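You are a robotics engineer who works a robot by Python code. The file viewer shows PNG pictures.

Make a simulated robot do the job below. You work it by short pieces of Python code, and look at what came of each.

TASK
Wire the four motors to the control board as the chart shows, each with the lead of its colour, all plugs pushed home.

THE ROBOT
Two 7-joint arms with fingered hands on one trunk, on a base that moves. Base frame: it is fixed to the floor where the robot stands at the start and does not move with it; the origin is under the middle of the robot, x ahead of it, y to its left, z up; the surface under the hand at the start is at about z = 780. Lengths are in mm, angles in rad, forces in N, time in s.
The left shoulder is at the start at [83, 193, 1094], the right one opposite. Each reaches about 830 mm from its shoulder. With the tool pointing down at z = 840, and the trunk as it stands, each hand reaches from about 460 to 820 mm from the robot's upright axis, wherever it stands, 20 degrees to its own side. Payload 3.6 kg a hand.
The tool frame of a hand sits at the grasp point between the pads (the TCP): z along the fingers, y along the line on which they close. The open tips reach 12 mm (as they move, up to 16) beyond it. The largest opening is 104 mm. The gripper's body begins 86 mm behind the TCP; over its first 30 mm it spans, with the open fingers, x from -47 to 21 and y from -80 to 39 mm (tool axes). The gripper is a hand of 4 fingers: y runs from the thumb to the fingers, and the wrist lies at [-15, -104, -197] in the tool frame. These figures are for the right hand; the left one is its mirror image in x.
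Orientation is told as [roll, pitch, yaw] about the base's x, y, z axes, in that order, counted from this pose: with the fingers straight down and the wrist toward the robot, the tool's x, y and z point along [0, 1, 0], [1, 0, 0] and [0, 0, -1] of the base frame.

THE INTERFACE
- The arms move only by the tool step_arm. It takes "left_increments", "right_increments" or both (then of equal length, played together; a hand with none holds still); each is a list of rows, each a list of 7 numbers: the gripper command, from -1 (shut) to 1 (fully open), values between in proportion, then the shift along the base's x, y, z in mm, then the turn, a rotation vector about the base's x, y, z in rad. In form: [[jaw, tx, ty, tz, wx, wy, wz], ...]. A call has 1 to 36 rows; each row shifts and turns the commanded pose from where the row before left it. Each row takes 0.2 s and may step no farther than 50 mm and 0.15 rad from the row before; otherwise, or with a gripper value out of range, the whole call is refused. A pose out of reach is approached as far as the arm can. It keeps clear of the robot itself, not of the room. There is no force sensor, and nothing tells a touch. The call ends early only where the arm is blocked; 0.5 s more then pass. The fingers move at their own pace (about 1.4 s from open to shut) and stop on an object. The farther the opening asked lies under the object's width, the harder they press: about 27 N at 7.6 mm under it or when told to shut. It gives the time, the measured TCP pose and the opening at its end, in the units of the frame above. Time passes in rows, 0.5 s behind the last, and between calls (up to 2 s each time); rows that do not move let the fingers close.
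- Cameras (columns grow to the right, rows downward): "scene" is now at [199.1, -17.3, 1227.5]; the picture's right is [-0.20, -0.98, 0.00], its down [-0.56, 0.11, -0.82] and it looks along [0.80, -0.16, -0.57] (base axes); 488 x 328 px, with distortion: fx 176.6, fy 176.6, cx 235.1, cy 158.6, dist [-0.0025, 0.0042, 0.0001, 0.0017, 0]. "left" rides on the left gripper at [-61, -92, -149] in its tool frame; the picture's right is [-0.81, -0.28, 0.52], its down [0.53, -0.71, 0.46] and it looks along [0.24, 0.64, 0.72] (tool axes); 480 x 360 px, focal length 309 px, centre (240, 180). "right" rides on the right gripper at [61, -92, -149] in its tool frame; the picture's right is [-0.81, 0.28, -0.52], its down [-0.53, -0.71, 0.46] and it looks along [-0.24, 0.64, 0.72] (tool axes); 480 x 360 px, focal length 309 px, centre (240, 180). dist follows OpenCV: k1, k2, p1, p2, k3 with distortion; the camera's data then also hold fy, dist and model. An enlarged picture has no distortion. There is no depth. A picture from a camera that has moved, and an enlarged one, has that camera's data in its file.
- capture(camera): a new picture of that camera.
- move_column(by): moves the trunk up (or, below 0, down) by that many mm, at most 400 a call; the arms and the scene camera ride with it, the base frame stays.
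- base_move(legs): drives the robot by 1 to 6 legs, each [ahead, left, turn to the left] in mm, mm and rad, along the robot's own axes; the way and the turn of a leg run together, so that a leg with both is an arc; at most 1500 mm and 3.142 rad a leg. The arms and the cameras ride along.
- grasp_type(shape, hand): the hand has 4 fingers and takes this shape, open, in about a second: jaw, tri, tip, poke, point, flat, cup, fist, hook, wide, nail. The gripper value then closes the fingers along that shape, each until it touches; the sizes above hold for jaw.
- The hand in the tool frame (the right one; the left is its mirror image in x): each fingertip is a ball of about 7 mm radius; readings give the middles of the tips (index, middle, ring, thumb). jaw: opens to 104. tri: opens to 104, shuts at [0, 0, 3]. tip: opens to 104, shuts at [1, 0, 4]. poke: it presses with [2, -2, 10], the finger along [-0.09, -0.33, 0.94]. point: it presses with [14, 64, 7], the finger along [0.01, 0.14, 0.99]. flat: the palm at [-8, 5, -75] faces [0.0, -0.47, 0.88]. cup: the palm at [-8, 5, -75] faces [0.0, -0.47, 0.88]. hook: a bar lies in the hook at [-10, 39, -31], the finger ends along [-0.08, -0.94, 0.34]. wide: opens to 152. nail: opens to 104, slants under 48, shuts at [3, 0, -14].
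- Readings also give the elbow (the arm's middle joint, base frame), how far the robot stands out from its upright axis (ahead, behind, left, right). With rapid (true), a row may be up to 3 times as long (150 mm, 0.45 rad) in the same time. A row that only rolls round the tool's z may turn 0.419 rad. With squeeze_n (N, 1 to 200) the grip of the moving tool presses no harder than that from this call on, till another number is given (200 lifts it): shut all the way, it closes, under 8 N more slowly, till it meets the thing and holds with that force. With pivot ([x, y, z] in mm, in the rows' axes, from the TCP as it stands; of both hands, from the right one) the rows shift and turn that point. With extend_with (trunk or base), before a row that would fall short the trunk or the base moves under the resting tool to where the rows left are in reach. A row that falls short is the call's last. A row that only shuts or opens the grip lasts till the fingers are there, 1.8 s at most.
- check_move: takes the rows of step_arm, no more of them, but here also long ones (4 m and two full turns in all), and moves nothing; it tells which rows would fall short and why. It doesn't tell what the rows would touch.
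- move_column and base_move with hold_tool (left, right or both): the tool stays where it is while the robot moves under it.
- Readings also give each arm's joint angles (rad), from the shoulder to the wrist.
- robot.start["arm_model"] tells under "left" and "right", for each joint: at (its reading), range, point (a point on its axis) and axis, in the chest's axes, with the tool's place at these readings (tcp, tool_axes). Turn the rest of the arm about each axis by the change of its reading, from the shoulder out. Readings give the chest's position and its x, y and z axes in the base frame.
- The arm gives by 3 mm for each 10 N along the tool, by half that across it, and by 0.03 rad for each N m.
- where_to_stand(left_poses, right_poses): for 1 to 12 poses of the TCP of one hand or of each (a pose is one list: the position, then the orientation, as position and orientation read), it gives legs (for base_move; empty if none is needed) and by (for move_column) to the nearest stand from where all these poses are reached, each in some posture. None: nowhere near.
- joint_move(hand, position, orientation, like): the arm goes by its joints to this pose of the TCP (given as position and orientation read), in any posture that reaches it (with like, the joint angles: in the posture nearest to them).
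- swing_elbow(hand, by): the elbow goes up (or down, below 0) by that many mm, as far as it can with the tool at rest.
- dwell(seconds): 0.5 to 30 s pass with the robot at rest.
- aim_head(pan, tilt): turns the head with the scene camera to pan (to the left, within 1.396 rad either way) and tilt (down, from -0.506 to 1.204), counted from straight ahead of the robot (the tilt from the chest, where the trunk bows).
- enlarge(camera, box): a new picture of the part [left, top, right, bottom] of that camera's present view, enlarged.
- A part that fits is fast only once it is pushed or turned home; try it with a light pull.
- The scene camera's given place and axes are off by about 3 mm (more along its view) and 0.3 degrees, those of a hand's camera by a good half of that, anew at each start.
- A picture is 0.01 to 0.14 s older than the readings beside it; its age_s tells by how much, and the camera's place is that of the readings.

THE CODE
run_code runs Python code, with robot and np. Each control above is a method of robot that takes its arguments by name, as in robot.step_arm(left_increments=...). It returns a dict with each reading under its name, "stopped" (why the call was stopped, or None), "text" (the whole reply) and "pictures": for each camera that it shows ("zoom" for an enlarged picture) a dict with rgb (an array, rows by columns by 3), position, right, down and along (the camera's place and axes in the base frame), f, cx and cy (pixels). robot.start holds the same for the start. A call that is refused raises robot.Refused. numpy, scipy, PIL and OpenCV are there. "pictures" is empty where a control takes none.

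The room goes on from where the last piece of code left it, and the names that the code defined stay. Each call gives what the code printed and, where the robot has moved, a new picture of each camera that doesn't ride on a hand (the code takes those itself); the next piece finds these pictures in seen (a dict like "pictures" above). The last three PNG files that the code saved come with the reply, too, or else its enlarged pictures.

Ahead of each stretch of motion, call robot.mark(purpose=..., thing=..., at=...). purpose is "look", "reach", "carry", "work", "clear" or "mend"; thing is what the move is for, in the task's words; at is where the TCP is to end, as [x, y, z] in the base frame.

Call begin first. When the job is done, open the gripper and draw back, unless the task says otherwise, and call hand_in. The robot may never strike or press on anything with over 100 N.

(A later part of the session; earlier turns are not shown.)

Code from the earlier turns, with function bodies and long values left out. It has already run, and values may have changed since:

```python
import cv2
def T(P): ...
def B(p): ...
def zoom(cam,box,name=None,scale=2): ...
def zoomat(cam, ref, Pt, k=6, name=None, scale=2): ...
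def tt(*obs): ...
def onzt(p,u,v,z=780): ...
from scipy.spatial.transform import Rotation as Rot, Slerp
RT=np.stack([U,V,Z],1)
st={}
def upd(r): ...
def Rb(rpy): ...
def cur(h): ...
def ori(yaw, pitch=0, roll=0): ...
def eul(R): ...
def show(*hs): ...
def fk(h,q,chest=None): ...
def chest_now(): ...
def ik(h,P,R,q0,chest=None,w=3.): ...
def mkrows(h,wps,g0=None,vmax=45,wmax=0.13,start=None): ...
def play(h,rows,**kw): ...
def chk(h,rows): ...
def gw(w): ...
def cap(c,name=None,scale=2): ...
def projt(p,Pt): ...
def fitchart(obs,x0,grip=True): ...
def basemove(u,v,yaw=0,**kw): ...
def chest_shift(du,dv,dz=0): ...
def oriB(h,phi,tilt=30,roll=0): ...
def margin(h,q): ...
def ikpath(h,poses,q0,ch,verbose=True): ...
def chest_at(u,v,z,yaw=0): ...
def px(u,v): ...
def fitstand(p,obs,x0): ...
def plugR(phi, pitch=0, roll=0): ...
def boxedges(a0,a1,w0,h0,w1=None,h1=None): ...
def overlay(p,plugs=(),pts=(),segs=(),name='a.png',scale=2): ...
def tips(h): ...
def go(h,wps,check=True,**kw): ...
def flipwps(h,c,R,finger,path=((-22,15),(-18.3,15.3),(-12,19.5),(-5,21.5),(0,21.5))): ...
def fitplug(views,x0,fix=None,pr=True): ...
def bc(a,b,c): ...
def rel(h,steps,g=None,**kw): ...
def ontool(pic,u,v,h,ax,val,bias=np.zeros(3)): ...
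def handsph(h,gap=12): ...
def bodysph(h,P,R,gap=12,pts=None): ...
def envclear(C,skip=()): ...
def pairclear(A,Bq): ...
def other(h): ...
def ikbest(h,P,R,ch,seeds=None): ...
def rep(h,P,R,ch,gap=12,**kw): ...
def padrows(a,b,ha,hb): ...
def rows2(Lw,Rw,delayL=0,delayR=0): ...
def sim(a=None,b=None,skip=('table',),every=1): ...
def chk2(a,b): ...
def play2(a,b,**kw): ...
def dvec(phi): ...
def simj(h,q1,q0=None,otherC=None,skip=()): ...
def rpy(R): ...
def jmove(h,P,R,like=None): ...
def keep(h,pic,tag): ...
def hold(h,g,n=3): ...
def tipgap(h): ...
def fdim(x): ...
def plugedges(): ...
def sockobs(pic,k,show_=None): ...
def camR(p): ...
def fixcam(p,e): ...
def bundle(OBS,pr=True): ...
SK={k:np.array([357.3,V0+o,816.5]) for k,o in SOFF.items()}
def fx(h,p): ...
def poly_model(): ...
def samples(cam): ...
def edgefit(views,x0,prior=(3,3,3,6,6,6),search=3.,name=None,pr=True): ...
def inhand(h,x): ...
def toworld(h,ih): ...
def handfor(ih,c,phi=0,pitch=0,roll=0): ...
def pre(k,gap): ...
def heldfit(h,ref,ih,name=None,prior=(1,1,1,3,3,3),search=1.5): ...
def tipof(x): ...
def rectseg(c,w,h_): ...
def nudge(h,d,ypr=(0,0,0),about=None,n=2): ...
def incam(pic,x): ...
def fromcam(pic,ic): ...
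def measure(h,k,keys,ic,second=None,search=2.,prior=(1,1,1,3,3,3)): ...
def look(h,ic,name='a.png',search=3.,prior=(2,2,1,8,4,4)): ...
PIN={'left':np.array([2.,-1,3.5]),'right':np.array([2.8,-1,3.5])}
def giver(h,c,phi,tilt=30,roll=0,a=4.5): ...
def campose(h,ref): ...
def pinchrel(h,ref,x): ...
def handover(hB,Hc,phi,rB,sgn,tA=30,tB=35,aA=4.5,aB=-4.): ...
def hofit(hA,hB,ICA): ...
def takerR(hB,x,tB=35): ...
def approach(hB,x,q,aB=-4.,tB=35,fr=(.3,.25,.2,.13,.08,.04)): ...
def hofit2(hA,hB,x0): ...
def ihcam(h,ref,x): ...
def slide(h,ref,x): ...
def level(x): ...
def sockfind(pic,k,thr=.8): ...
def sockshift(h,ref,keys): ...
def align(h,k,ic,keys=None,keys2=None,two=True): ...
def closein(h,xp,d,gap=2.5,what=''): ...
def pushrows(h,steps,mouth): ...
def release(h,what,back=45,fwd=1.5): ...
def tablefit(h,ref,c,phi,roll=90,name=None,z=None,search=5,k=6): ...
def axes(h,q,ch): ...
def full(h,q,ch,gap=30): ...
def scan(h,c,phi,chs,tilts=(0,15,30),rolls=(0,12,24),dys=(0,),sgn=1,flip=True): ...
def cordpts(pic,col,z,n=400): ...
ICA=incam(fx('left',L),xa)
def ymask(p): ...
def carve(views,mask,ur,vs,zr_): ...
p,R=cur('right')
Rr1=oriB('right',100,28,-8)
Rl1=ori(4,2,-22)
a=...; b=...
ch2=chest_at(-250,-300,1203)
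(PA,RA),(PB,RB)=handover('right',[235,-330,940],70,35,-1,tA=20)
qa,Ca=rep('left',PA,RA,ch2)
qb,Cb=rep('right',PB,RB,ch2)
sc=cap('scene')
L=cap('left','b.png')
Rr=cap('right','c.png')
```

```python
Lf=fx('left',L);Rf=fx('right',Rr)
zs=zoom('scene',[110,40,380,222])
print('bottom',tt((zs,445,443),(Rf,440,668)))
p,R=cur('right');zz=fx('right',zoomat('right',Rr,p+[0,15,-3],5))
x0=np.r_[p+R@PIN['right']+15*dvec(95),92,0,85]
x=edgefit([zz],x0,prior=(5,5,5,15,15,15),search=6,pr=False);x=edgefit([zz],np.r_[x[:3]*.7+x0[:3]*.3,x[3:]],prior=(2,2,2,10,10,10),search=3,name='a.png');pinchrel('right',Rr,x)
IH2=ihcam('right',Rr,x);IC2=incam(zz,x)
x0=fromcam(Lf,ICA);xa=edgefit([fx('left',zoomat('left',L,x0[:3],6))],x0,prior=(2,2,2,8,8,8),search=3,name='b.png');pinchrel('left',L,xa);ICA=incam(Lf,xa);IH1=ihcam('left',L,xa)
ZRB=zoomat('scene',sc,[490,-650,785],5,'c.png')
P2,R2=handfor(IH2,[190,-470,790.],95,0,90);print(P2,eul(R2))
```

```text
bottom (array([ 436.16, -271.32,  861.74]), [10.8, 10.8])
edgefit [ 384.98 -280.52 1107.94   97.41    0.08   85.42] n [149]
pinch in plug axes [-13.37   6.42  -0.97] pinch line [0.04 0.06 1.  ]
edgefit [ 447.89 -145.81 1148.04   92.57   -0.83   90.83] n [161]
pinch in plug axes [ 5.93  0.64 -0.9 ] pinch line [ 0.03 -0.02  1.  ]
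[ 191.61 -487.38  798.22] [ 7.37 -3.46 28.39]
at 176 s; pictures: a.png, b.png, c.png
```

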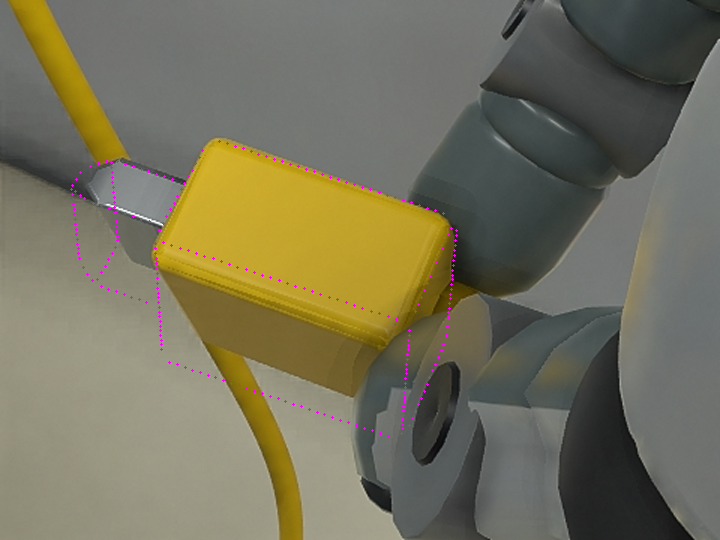

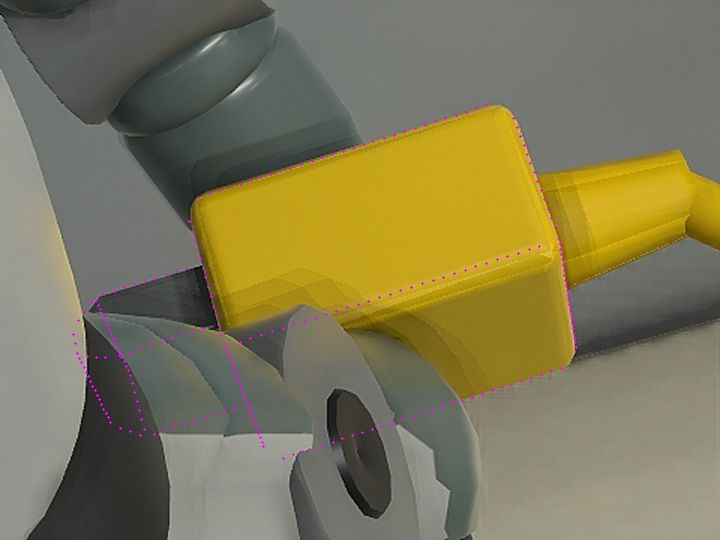

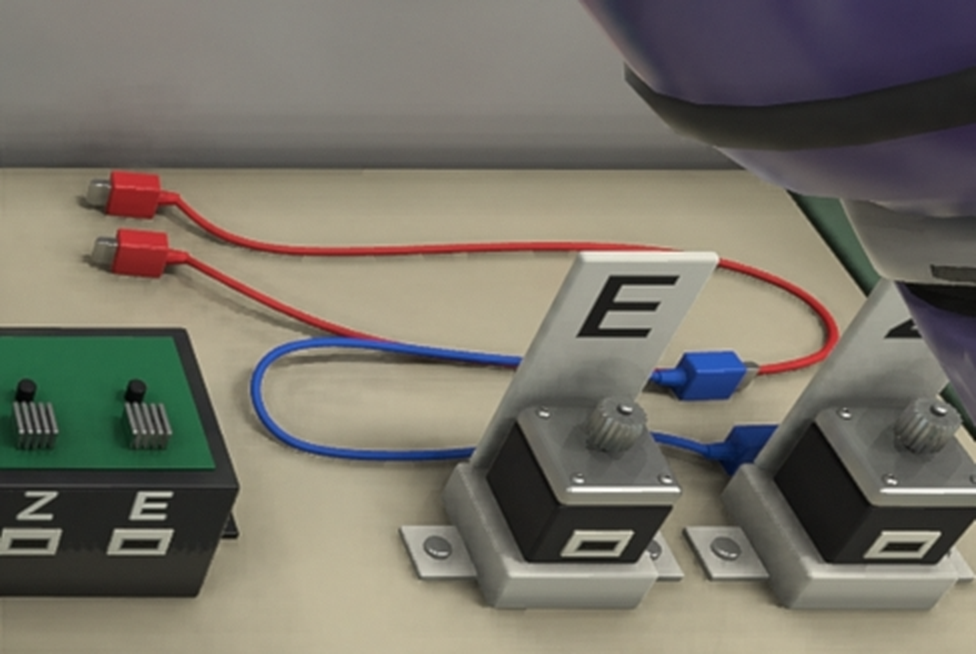

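```python
def escore(p,x):
    im=cv2.GaussianBlur(p['rgb'].astype(np.float32),(0,0),1.2);gx=cv2.Sobel(im,-1,1,0)/8;gy=cv2.Sobel(im,-1,0,1)/8
    R=plugR(*x[3:]);P,D,Wt=samples(R.T@(T(p['position'])-x[:3]));uv=projt(p,x[:3]+P@R.T);t=projt(p,x[:3]+(P+D*.2)@R.T)-uv;t/=np.linalg.norm(t,axis=1)[:,None];n=np.c_[-t[:,1],t[:,0]]
    u=uv.astype(np.float32)[:,None];a=cv2.remap(gx,u[...,0],u[...,1],cv2.INTER_LINEAR)[:,0];b=cv2.remap(gy,u[...,0],u[...,1],cv2.INTER_LINEAR)[:,0]
    return float((np.minimum(np.linalg.norm(a*n[:,:1]+b*n[:,1:],axis=1),10)*Wt).sum()/Wt.sum())
def bestfit(p,x0,dy=(0,),dp=(-12,0,12),dr=(-12,0,12),prior=(2.5,2.5,2.5,10,10,10),search=5,name=None):
    out=[]
    for a in dy:
        for b in dp:
            for c in dr:
                x=edgefit([p],np.array(x0,float)+[0,0,0,a,b,c],prior=prior,search=search,pr=False);out.append((escore(p,x),x))
    out.sort(key=lambda o:-o[0]);x=out[0][1];print('scores',[round(o[0],2) for o in out[:5]])
    return edgefit([p],x,prior=prior,search=1,name=name)
x=bestfit(zz,x,dy=(-8,0,8),name='a.png');pinchrel('right',Rr,x)
IH2=ihcam('right',Rr,x);IC2=incam(zz,x)
P2,R2=handfor(IH2,[190,-470,790.],95,0,90);print(P2,eul(R2))
```

```text
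scores [7.2, 7.19, 7.18, 7.16, 6.99]
edgefit [ 385.19 -281.59 1109.53   90.48    6.76   72.56] n [210]
pinch in plug axes [-12.84   3.12   0.92] pinch line [ 0.14 -0.14  0.98]
[ 194.15 -486.68  794.05] [13.3   8.19 37.38]
at 176 s; pictures: a.png
```

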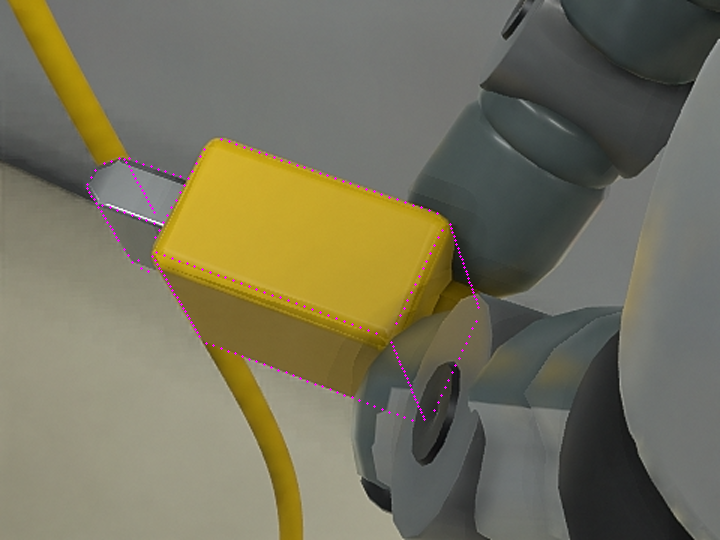

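```python
robot.mark(purpose='carry',thing='yellow lead',at=list(B(P2)))
basemove(-250,-300);show()
pL,RL=cur('left');pR,RR0=cur('right')
Hc=np.array([245,-340,960.])
(PA,RA),(PB,RB)=handover('right',Hc,70,35,-1,tA=16)
print(PA,eul(RA),PB,eul(RB))
P2,R2=handfor(IH2,[185,-470,790.],92,0,90)
def sl(Ra,Rb_,f):return Rot.from_rotvec(Rot.from_matrix(Rb_@Ra.T).as_rotvec()*f).as_matrix()@Ra
Lw=[([290,-215,1120],sl(RL,RA,.35),-1,30),([265,-275,1030],sl(RL,RA,.7),-1,30),(PA,RA,-1,20)]
Rw=[([260,-400,1070],sl(RR0,R2,.2),-1,30),([245,-480,950],sl(RR0,R2,.6),-1,38),(P2+[15,-8,55],R2,-1,30),(P2+[0,0,8],R2,-1,17)]
a,b=rows2(Lw,Rw);chk2(a,b);sim(a,b)
```

```text
left p [ 396.5  -172.56 1153.8 ] ypr [  3.72   1.72 -22.06] w 7.1 q [1.733, 0.422, -0.534, 1.391, 0.876, -1.656, 0.728] elb [ 100.07    6.55 1137.6 ]
right p [ 331.98 -330.05 1115.  ] ypr [ 9.51 -8.14 28.13] w 8.2 q [1.482, 0.414, -0.543, 1.791, 0.902, -1.477, 0.801] elb [  75.43 -605.37 1071.9 ]
base [-249.37 -296.33] -0.001 chest [-206.05 -300.92 1205.1 ] pitch 0.404 stopped None t 176.9
[ 244.81 -336.16  964.7 ] [-20. -55. -16.] [ 243.61 -348.33  960.46] [-20.  35.  35.]
reach ok
sim 15 {'pair': (152.4, (7, 0), 0), 'left': (124.9, 'chart', 21, 0), 'right': (108.6, 'motE', 21, 11)} ikerr {'left': np.float64(0.0), 'right': np.float64(0.0)}
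    left [ 0.56  0.39 -0.65  2.12 -0.25 -0.39  0.77] elb [-131.   -5.  906.]
    right [ 0.49  0.74 -0.2   1.8   1.24 -1.04  0.27] elb [-151. -699.  963.]
at 177 s; pictures: scene
```

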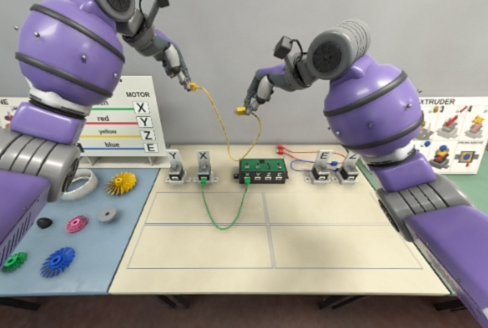

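```python
Lw=[([335,-190,1148],sl(RL,RA,.18),-1,33),([285,-240,1095],sl(RL,RA,.45),-1,33),([262,-290,1020],sl(RL,RA,.75),-1,30),(PA,RA,-1,20)]
Rw=[([280,-360,1110],sl(RR0,R2,.1),-1,31),([240,-420,1040],sl(RR0,R2,.3),-1,35),([235,-480,945],sl(RR0,R2,.6),-1,38),(P2+[15,-8,55],R2,-1,30),(P2+[0,0,10],R2,-1,17)]
a,b=rows2(Lw,Rw);sim(a,b)
if chk2(a,b):
    play2(a,b);show();print(tipgap('left'),tipgap('right'))
    zoom('scene',[150,110,390,272],'a.png');L=cap('left','b.png');Rr=cap('right','c.png')
```

```text
sim 15 {'pair': (151.8, (7, 0), 0), 'left': (128.5, 'chart', 21, 0), 'right': (108.6, 'motE', 21, 11)} ikerr {'left': np.float64(0.0), 'right': np.float64(0.0)}
    left [ 0.57  0.4  -0.66  2.12 -0.27 -0.4   0.8 ] elb [-129.   -3.  907.]
    right [ 0.48  0.73 -0.19  1.81  1.23 -1.05  0.27] elb [-151. -698.  961.]
reach ok
left p [ 244.96 -333.89  964.3 ] ypr [-19.82 -55.   -16.33] w 9.6 q [0.572, 0.41, -0.661, 2.119, -0.288, -0.394, 0.826] elb [-129.79    0.    911.8 ]
right p [ 188.86 -486.7   802.7 ] ypr [10.37  8.19 37.13] w 0.0 q [0.492, 0.75, -0.215, 1.805, 1.239, -1.033, 0.276] elb [-152.74 -702.66  965.9 ]
base [-249.64 -296.46] -0.001 chest [-204.53 -298.92 1204.9 ] pitch 0.405 stopped None t 182.9
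22.7 7.8
at 183 s; pictures: scene, a.png, b.png, c.png
```

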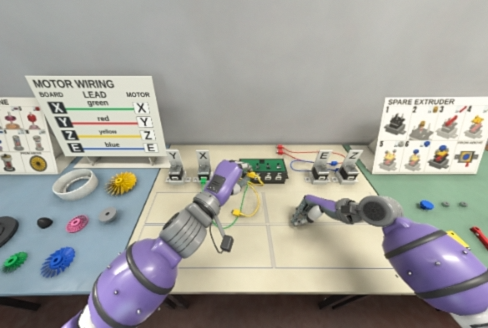

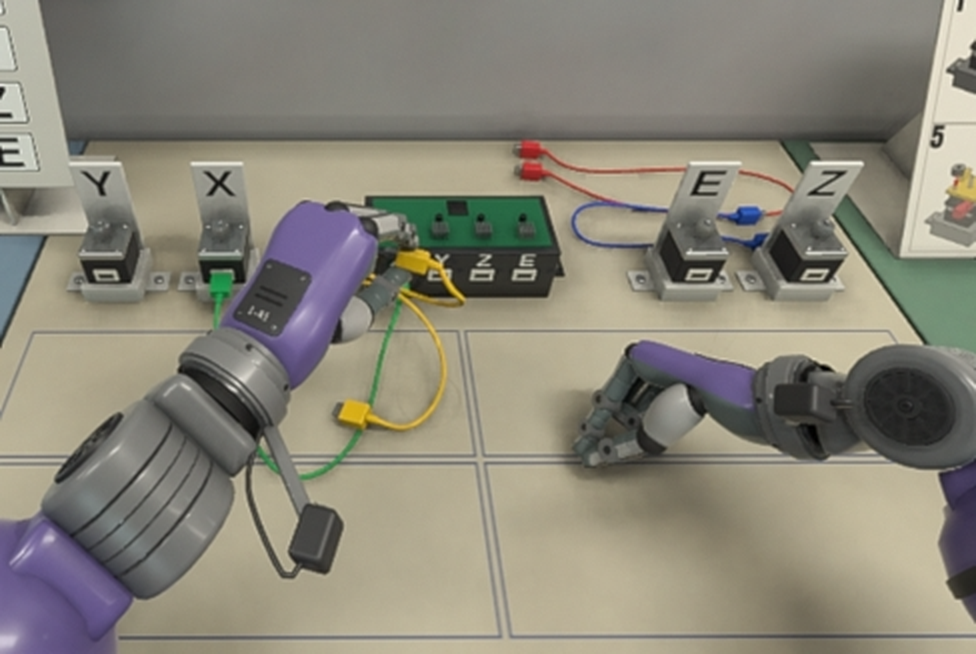

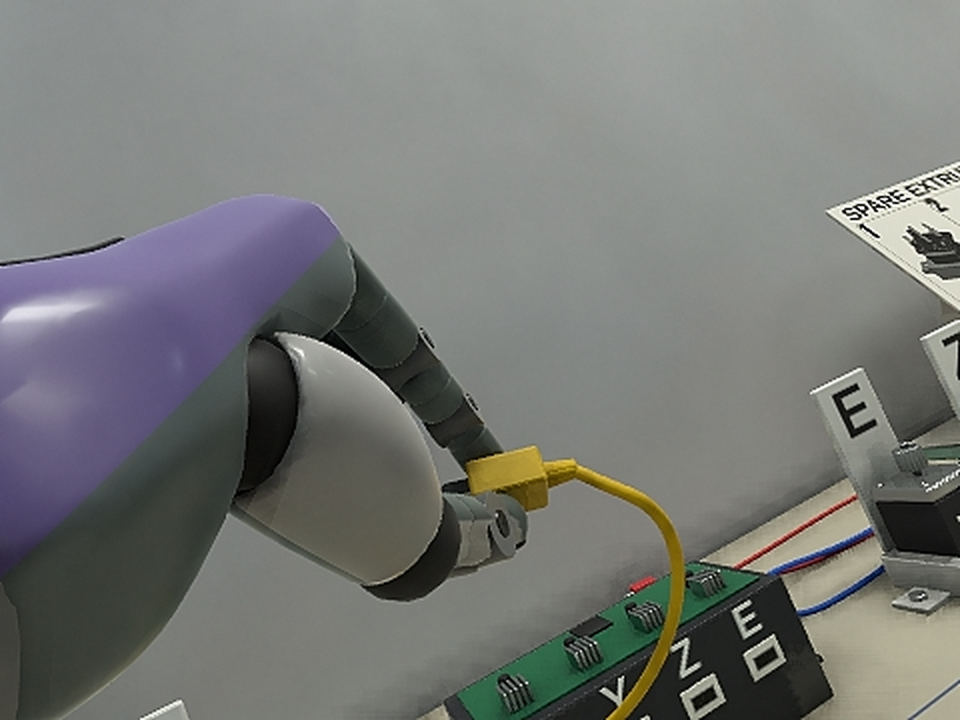

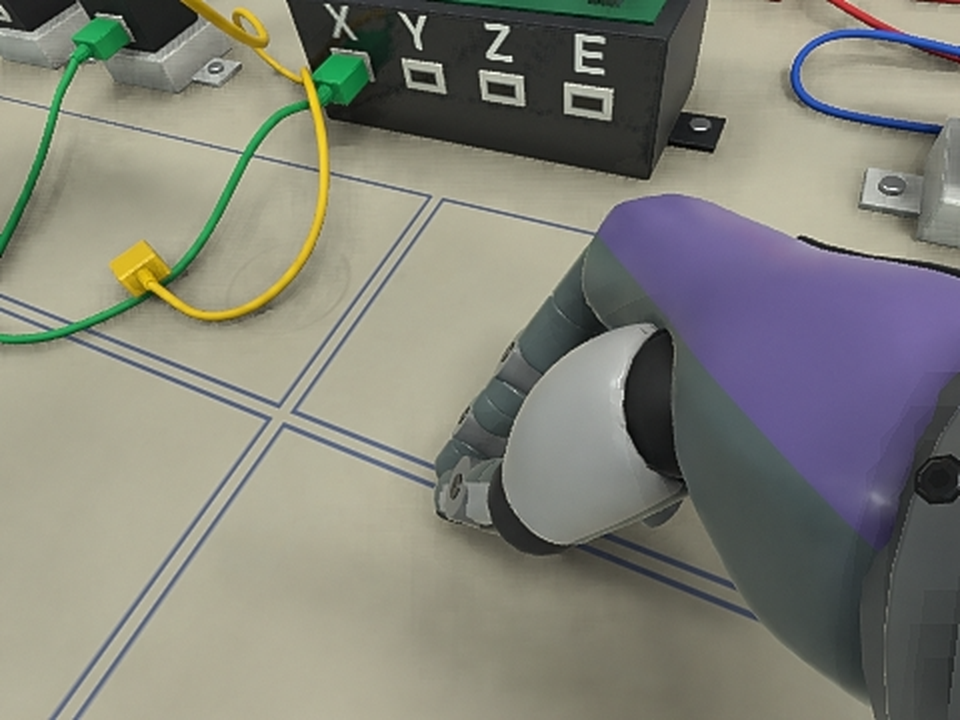

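```python
zoom('right',[40,0,280,180],'a.png')
x0=fromcam(fx('left',L),ICA);zl=fx('left',zoomat('left',L,x0[:3],6));xa=bestfit(zl,x0,dp=(-6,6),dr=(-8,8),prior=(2,2,2,8,8,8),search=3,name='b.png');pinchrel('left',L,xa);ICA=incam(zl,xa)
RB=takerR('right',xa,35);PB=xa[:3]-4*plugR(*xa[3:])[:,0]-RB@PIN['right'];print(PB,eul(RB))
pR,RR0=cur('right')
b=mkrows('right',[(pR+[10,5,50],sl(RR0,RB,.2),gw(15),30),(PB-90*RB[:,2]+[0,-30,-20],sl(RR0,RB,.8),gw(30),40),(PB-50*RB[:,2],RB,gw(34),25)])
sim(None,b);chk('right',b)
```

```text
scores [6.56, 5.9, 5.64, 5.28]
edgefit [ 247.62 -339.88  961.54   77.45   -8.27   36.65] n [185]
pinch in plug axes [ 5.3   1.08 -1.01] pinch line [0.05 0.04 1.  ]
[ 247.34 -348.3   960.76] [-6.44 36.21 45.27]
sim 10 {'pair': (35.8, (2, 7), 9), 'left': (149.9, 'board', 7, 0), 'right': (103.5, 'board', 4, 2)} ikerr {'left': 0, 'right': np.float64(0.0)}
    left [ 0.57  0.41 -0.66  2.12 -0.29 -0.39  0.83] elb [-127.    2.  908.]
    right [ 1.17  0.55 -0.41  1.75  1.22 -1.63  1.26] elb [  13. -645. 1010.]
every row is in reach
right fingertips at the last pose, as now bent (base frame): [[726.0, -211.0, 987.0], [714.0, -265.0, 1020.0], [701.0, -276.0, 1016.0], [719.0, -210.0, 991.0]]
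at 183 s; pictures: scene, a.png, b.png
```

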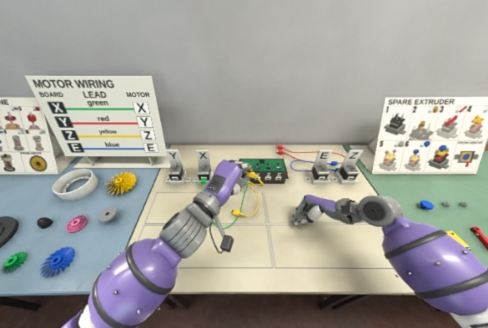

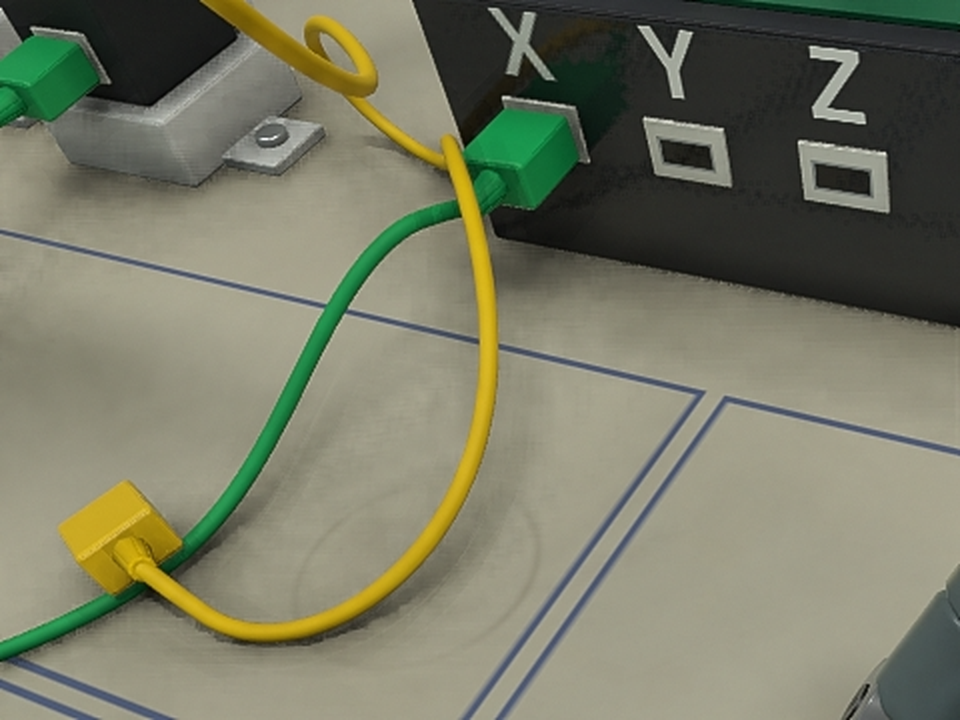

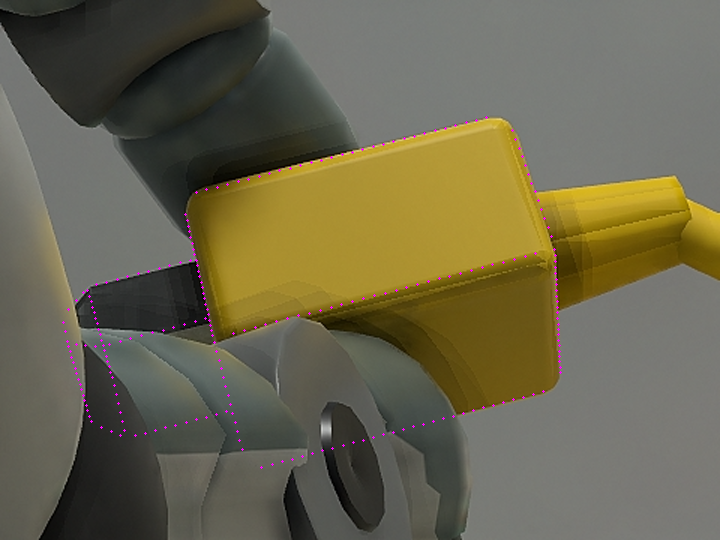

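```python
robot.mark(purpose='reach',thing='yellow lead, far plug (handover)',at=list(B(PB)))
play('right',b,squeeze_n=200);show();print(tipgap('left'))
xA,xB,q,q2=hofit('left','right',ICA)
cap('right','c.png');
```

```text
left p [ 244.92 -333.57  964.4 ] ypr [-19.65 -55.   -16.39] w 9.6 q [0.572, 0.41, -0.661, 2.119, -0.288, -0.394, 0.826] elb [-129.79    0.    911.8 ]
right p [ 262.38 -386.59  990.8 ] ypr [-6.3  36.67 45.44] w 34.0 q [1.178, 0.55, -0.419, 1.742, 1.222, -1.63, 1.267] elb [  10.53 -646.08 1011.4 ]
base [-249.64 -296.46] -0.001 chest [-204.62 -298.73 1204.9 ] pitch 0.405 stopped None t 185.2
22.7
edgefit [ 247.81 -339.65  961.57   77.52   -8.57   36.95] n [179]
edgefit [ 248.98 -340.04  963.52   76.42   -9.89   37.77] n [184]
giver: pinch in plug axes [ 5.31  1.22 -1.1 ] pinch line [0.05 0.04 1.  ]
taker: pinch in plug axes [-29.81   2.02  42.43] pinch line [-0.   -1.    0.01]
taker by giver cam: pinch in plug axes [-30.9    1.78  43.83] pinch line [-0. -1.  0.]
at 185 s; pictures: scene, a.png, b.png, c.png
```

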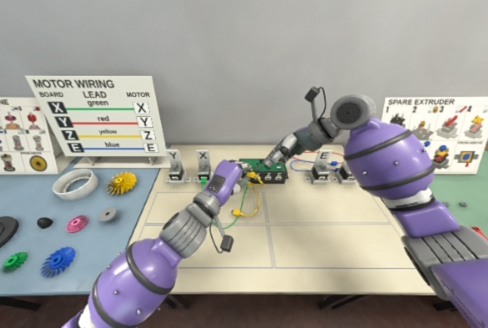

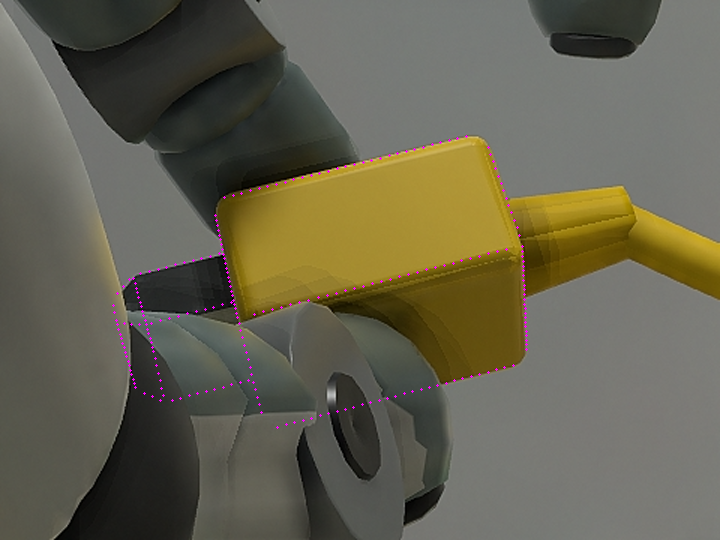

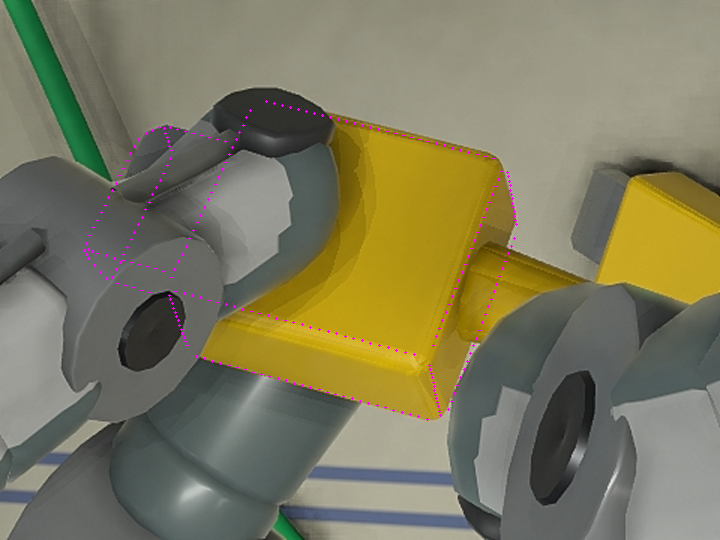

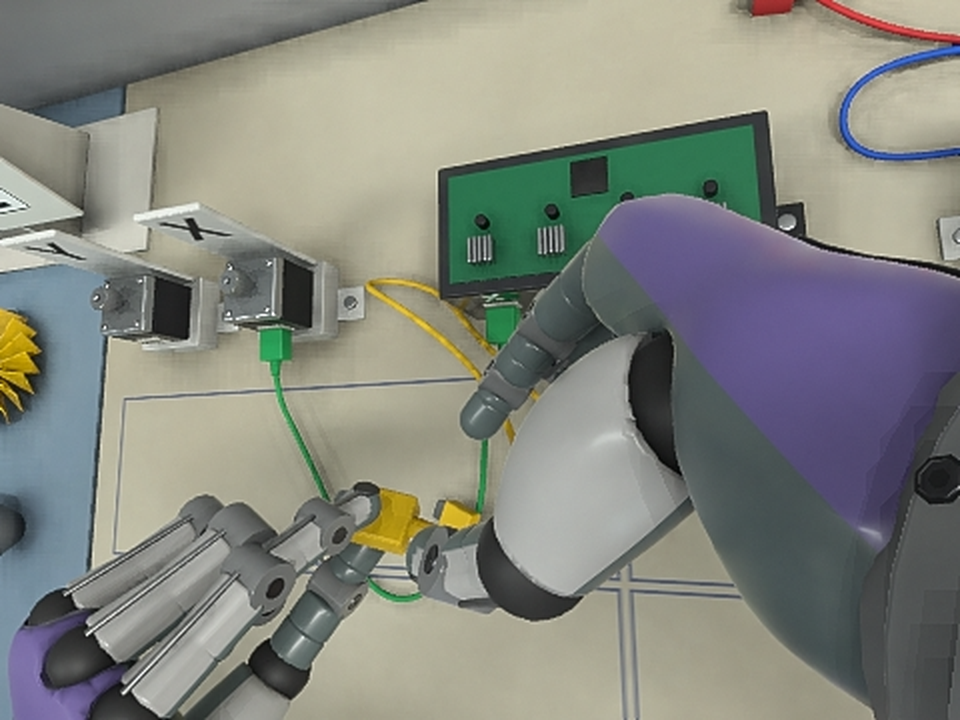

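```python
xm=(xA+xB)/2
approach('right',xm,(q+q2)/2-[0,0,1.5])
xA,xB,q,q2=hofit2('left','right',xm)
print(tipgap('left'))
```

```text
edgefit [ 247.9  -341.86  965.59   76.58  -10.43   37.01] n [176]
edgefit [ 247.72 -339.75  961.43   77.3    -8.54   36.93] n [161]
giver: pinch in plug axes [ 5.32  1.14 -1.04] pinch line [0.05 0.04 1.  ]
taker: pinch in plug axes [-4.02 -2.36 -2.3 ] pinch line [-0.01 -1.   -0.  ]
taker by giver cam: pinch in plug axes [-5.29 -0.27  1.48] pinch line [-0. -1. -0.]
22.7
at 187 s; pictures: scene, b.png, a.png
```

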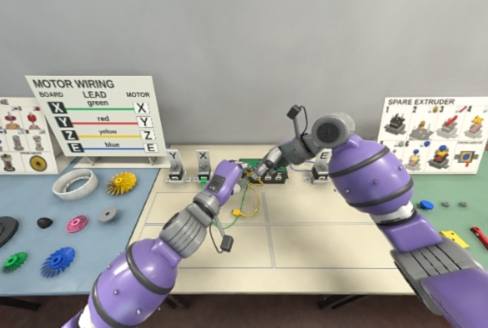

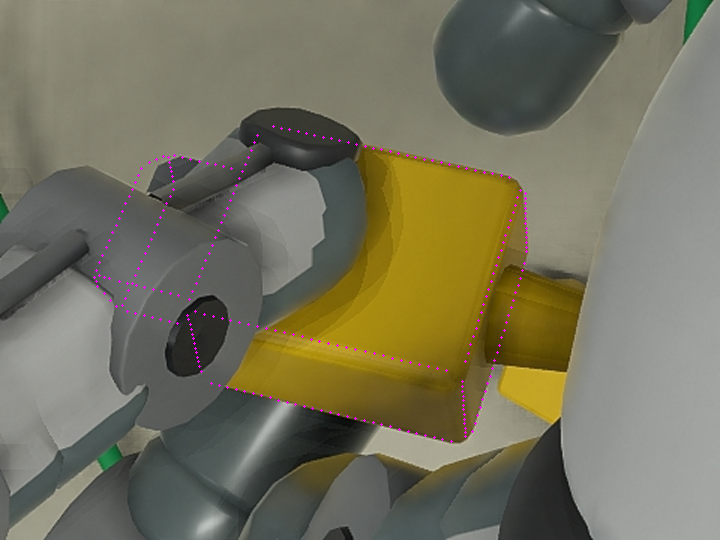

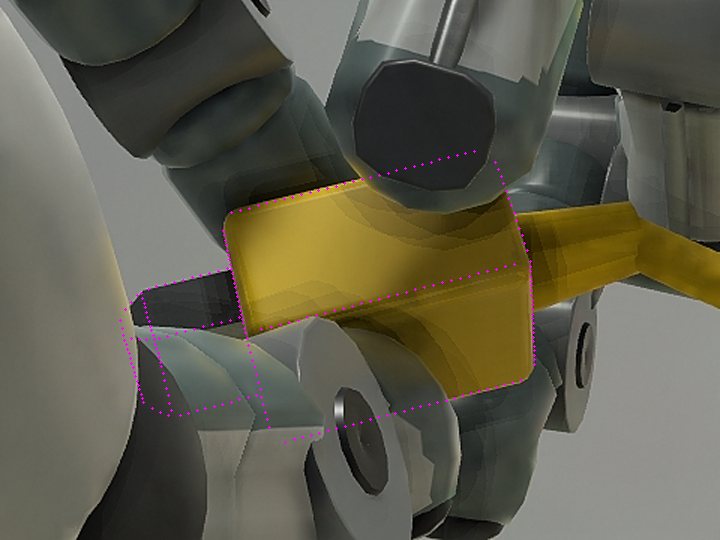

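```python
def hocheck(hA,hB,xA,name='a.png',aB=-4):
    rA=cap(hA);Z_=fx(hA,zoomat(hA,rA,xA[:3]-5*plugR(*xA[3:])[:,0],4));Rp=plugR(*xA[3:]);p,R=cur(hB)
    tp=tips(hB);yi=(Rp.T@(tp[0]-xA[:3]));yt=(Rp.T@(tp[3]-xA[:3]));print('index',yi,'thumb',yt)
    overlay(Z_,plugs=[(xA[:3],Rp)],pts=[tp[0],tp[3]],segs=[(xA[:3]+Rp@[aB,yi[1],0],xA[:3]+Rp@[aB,yt[1],0])],name=name)
hocheck('left','right',xA)
```

```text
index [ -7.6  -25.92  -2.11] thumb [-8.28 22.28 -0.47]
at 187 s; pictures: a.png
```

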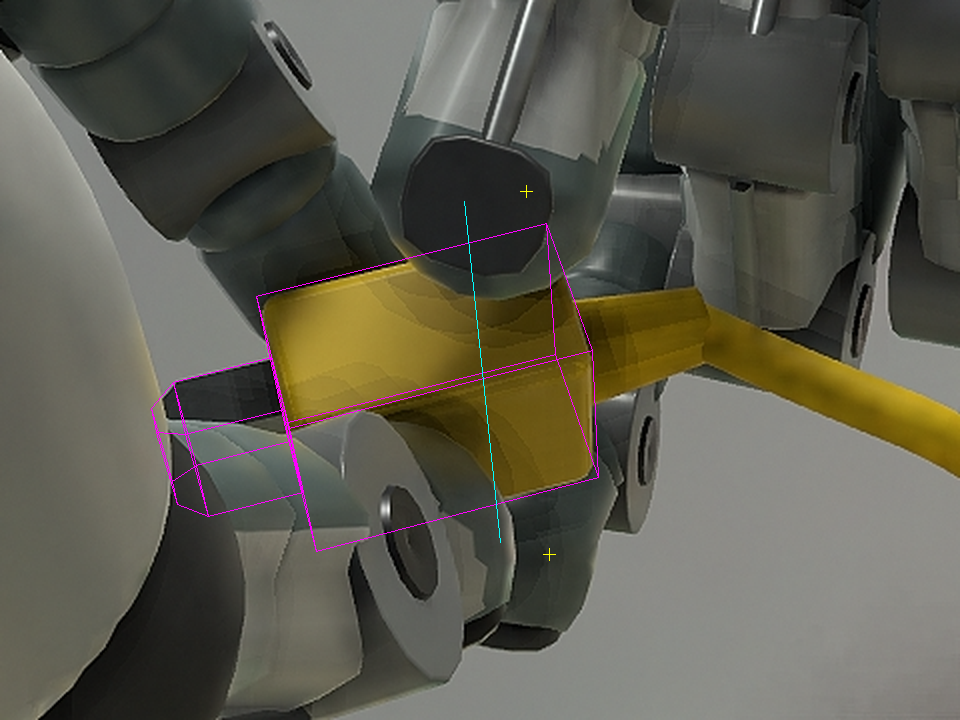

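```python
Rp=plugR(*xA[3:]);d=Rp@[1.,.8,.3]
play('right',[[gw(28),*map(float,RT@d),0,0,0]]+[[-1.,0,0,0,0,0,0]]*4)
print(tipgap('right'),st['right_fingertips'],tipgap('left'))
xA,xB,q,q2=hofit2('left','right',(xA+xB)/2)
```

```text
27.2 [[1.2, 13.4, 3.9], [-9.3, -3.1, -53.6], [-24.6, -7.0, -63.0], [0.2, -13.7, 1.4]] 22.7
edgefit [ 249.89 -341.02  964.07   74.55  -16.6    36.63] n [116]
edgefit [ 249.67 -340.46  961.09   77.9   -11.56   35.09] n [159]
giver: pinch in plug axes [ 5.65  2.81 -2.04] pinch line [0.09 0.01 1.  ]
taker: pinch in plug axes [-4.14 -0.54 -0.95] pinch line [-0.05 -1.   -0.01]
taker by giver cam: pinch in plug axes [-3.9   0.92  1.28] pinch line [-0.04 -1.   -0.03]
at 189 s; pictures: scene, b.png, a.png
```

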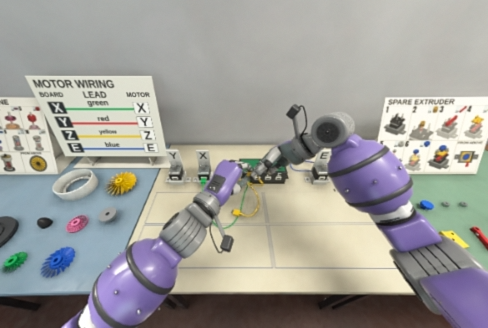

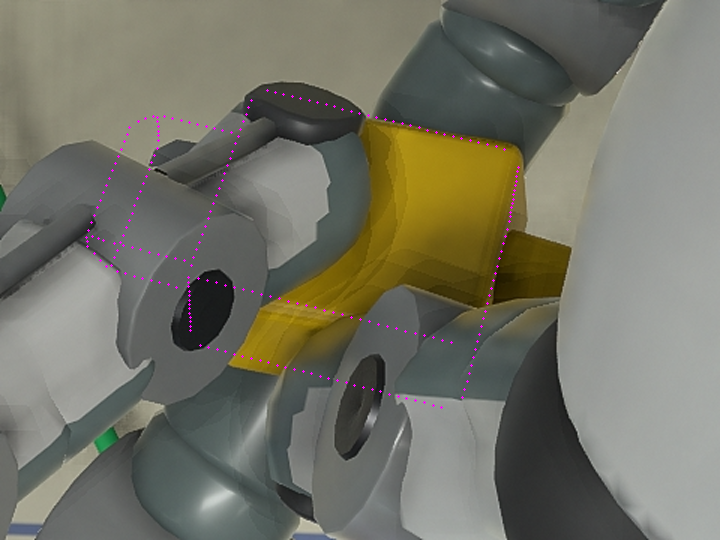

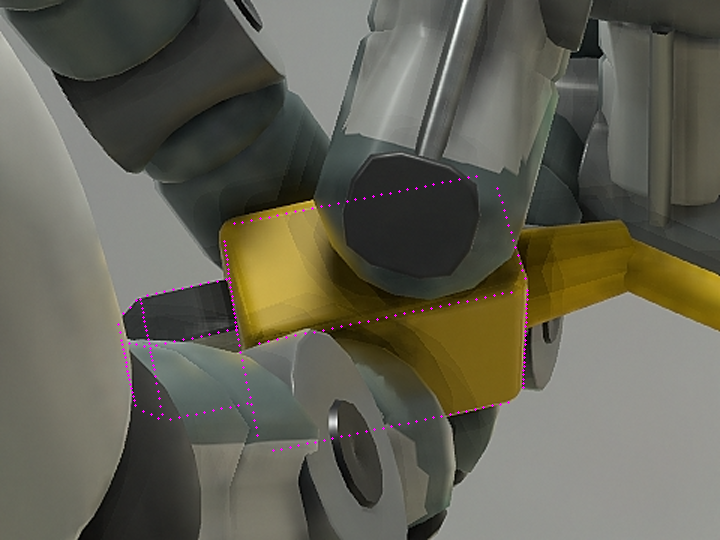

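```python
pL,RL=cur('left');Pb=pL-50*RL[:,2]
robot.mark(purpose='clear',thing='yellow lead, far plug',at=list(B(Pb)))
play('left',[[gw(26),0,0,0,0,0,0]]*3+mkrows('left',[(Pb,None,gw(26),17)],g0=gw(26)))
Rr=cap('right');zz=fx('right',zoomat('right',Rr,xB[:3]+5*dvec(76),5))
xh=bestfit(zz,np.r_[xB[:3],76,-11,36],dp=(-5,5),dr=(-5,5),prior=(1.5,1.5,1.5,6,6,6),search=2.5,name='a.png');xh=slide('right',Rr,xh);pinchrel('right',Rr,xh)
IH=ihcam('right',Rr,xh);IC=incam(zz,xh);print(tipgap('right'))
P1,R1=handfor(IH,pre('mZ',12));print(P1,eul(R1))
ch=chest_now();rep('right',P1,R1,ch);rep('right',P1+[25,0,0],R1,ch)
```

```text
scores [6.35, 6.32, 6.27, 6.19]
edgefit [ 249.51 -342.08  962.52   79.65   -8.89   36.4 ] n [200]
slide 2.15
pinch in plug axes [-3.    0.59  0.84] pinch line [-0.04 -1.   -0.  ]
27.0
[ 317.64 -736.46  818.48] [-92.03   0.21  36.58]
  right q [ 0.85  0.86 -0.61  1.59  0.05 -1.34  2.36] err 0.0 marg 0.64 elb [ -81. -717. 1006.] wr [ 192. -628.  968.] [(27.4, 'pedZ', 7), (30.6, 'motZ', 7)]
  right q [ 0.91  0.79 -0.6   1.48  0.03 -1.31  2.31] err 0.0 marg 0.69 elb [ -61. -702. 1000.] wr [ 217. -628.  968.] [(5.6, 'motZ', 7), (6.3, 'pedZ', 7)]
at 191 s; pictures: scene, a.png
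```

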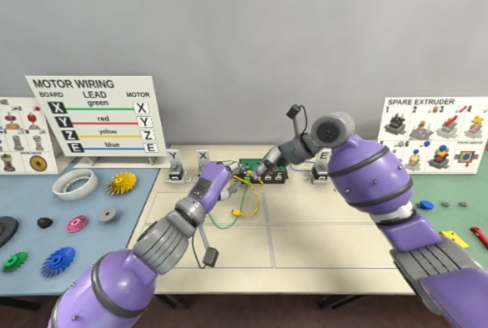

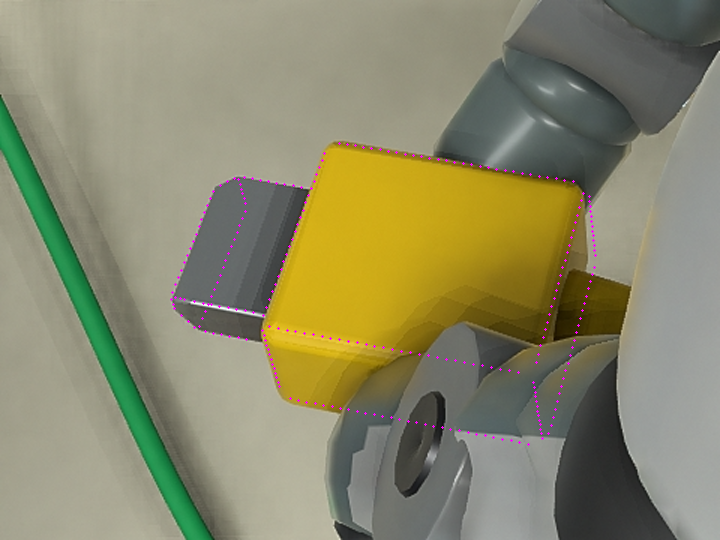

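```python
pR,RR0=cur('right')
b=mkrows('right',[([225,-430,985],sl(RR0,R1,.25),-1,30),([215,-600,950],sl(RR0,R1,.7),-1,40),(P1+[-60,20,55],sl(RR0,R1,.97),-1,38),(P1+[-25,0,15],R1,-1,22),(P1,R1,-1,12)])
sim(None,b)
t=robot.check_move(right_increments=b)['text'];print(t[:80])
if 'short' not in t:
    robot.mark(purpose='carry',thing='yellow plug to motor Z',at=list(B(P1)))
    play('right',b);show();print(tipgap('right'))
    zoom('scene',[150,110,390,272],'a.png');L=cap('left','b.png');Rr=cap('right','c.png')
```

```text
sim 19 {'pair': (47.7, (0, 7), 0), 'left': (189.3, 'board', 7, 0), 'right': (27.4, 'pedZ', 7, 18)} ikerr {'left': 0, 'right': np.float64(0.0)}
    left [ 0.5   0.52 -0.62  2.3  -0.25 -0.47  0.83] elb [-147.   33.  918.]
    right [ 0.74  0.72 -0.36  1.59 -0.06 -1.34  2.19] elb [ -91. -689.  973.]
every row is in reach
right fingertips at the last pose, as now bent (base frame
left p [ 212.81 -309.34  988.2 ] ypr [-19.71 -54.95 -16.44] w 25.2 q [0.503, 0.517, -0.621, 2.3, -0.248, -0.468, 0.831] elb [-148.58   33.11  916.6 ]
right p [ 314.47 -735.34  816.7 ] ypr [-91.79   0.17  36.55] w 11.2 q [0.735, 0.709, -0.36, 1.587, -0.073, -1.339, 2.182] elb [ -93.46 -687.2   969.2 ]
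base [-249.64 -296.46] -0.001 chest [-204.53 -298.92 1205.1 ] pitch 0.405 stopped None t 195.7
27.0
at 196 s; pictures: scene, a.png, b.png, c.png
```

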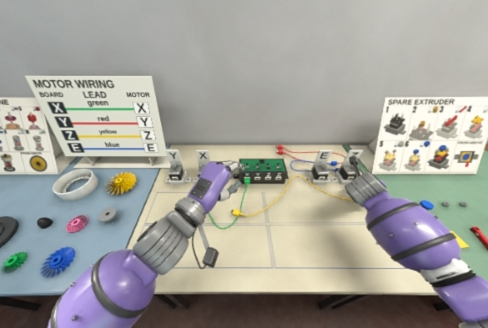

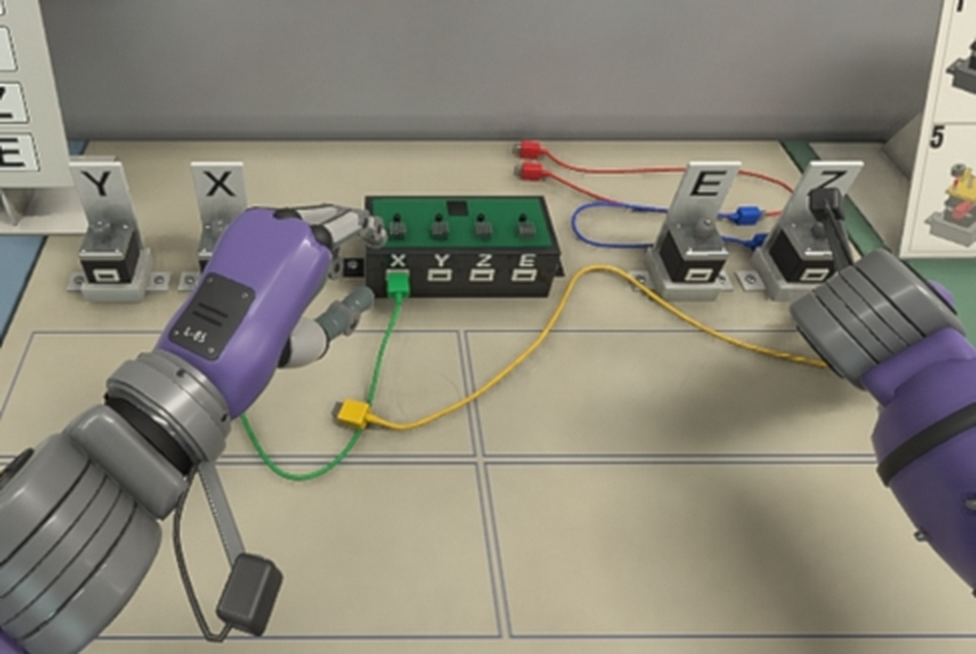

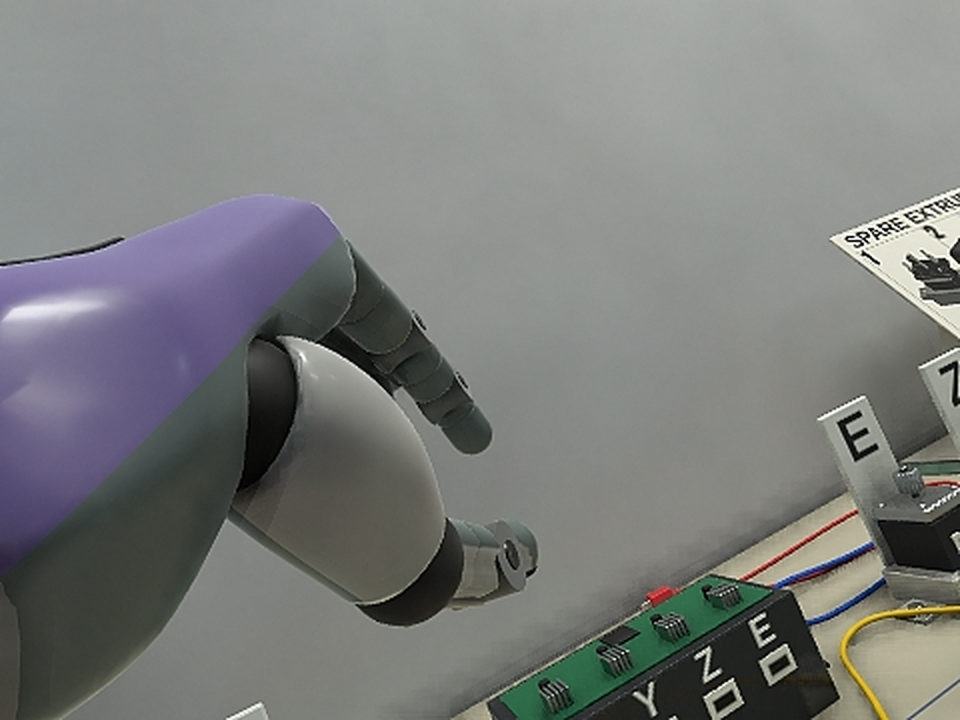

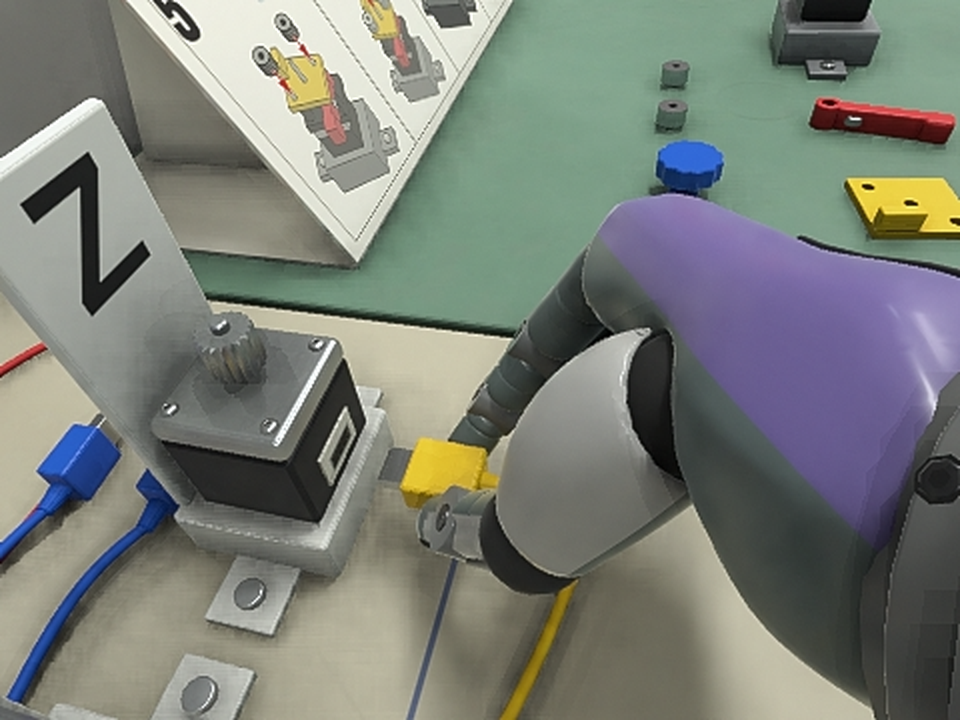

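```python
xp,d,IC=align('right','mZ',IC,['mZ'],two=False)
def campred(h,P,R):
    ref=fx(h,cap(h));p,Rc=cur(h);Rcam=RT.T@camR(ref);o=Rc.T@(T(ref['position'])-p);M=Rc.T@Rcam
    def f(P,R,Pt):
        c=(R@M).T@(np.array(Pt)-(P+R@o));return np.round([240+309*c[0]/c[2],180+309*c[1]/c[2],np.linalg.norm(c)])
    return f
fL=campred('left',None,None)
for yw,pt,ro in ((-20,-55,-16),(-35,-35,-25),(-40,-25,-30),(-30,-30,-35),(-30,-20,-40),(-20,-30,-45)):
    R=ori(yw,pt,ro);P=np.array([215,-350,900.]);print(yw,pt,ro,fL(P,R,SK['mZ']),fL(P,R,[210,-305,790]));rep('left',P,R,ch,seeds=[np.array(st['left_joint angles'])])
```

```text
edgefit [ 324.99 -736.12  815.69   -0.61    2.03   -2.69] n [210]
   slip [ 0.61 -0.35 -0.38 -0.85  2.06 -2.59]
mZ 0.95 | shift [ 2.35 -1.99  2.43]
   d [-14.37   1.85  -3.96]
=> tip - socket [-14.37   1.85  -3.96] sd [0.86 1.09 1.78] ypr [-0.61  2.03 -2.69]
-20 -55 -16 [489. 187. 548.] [256. 487. 217.]
  left q [ 0.47  0.41 -0.76  2.01 -0.91 -0.3   1.35] err 0.0 marg 0.5 elb [-158.   -2.  902.] wr [  39. -213.  921.] [(139.9, 'board', 0), (147.1, 'sinks', 0)]
-35 -35 -25 [352. 164. 584.] [250. 451. 237.]
  left q [ 0.8   0.58 -0.79  1.98  0.82 -0.45  0.21] err 0.0 marg 0.53 elb [-74.  48. 948.] wr [ 120. -165.  981.] [(135.1, 'board', 17), (139.4, 'sinks', 17)]
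-40 -25 -30 [311. 143. 587.] [239. 430. 247.]
  left q [ 1.    0.62 -0.89  1.88  1.2  -0.59  0.09] err 0.0 marg 0.63 elb [-31.  56. 978.] wr [ 161. -159. 1004.] [(124.6, 'board', 17), (128.4, 'sinks', 17)]
-30 -30 -35 [342. 169. 587.] [219. 441. 241.]
  left q [ 0.82  0.58 -0.78  1.93  1.02 -0.48  0.19] err 0.0 marg 0.58 elb [-68.  48. 950.] wr [ 133. -158.  980.] [(126.9, 'board', 17), (131.7, 'sinks', 17)]
-30 -20 -40 [327. 149. 586.] [202. 416. 251.]
  left q [ 0.93  0.59 -0.83  1.89  1.15 -0.61  0.29] err 0.0 marg 0.63 elb [-43.  50. 966.] wr [ 157. -157.  997.] [(118.4, 'board', 17), (123.4, 'sinks', 17)]
-20 -30 -45 [355. 195. 588.] [186. 439. 237.]
  left q [ 0.77  0.6  -0.8   1.93  0.96 -0.33  0.36] err 0.0 marg 0.59 elb [-80.  52. 947.] wr [ 121. -156.  959.] [(124.2, 'board', 17), (130.5, 'sinks', 17)]
at 196 s; pictures: a.png
```

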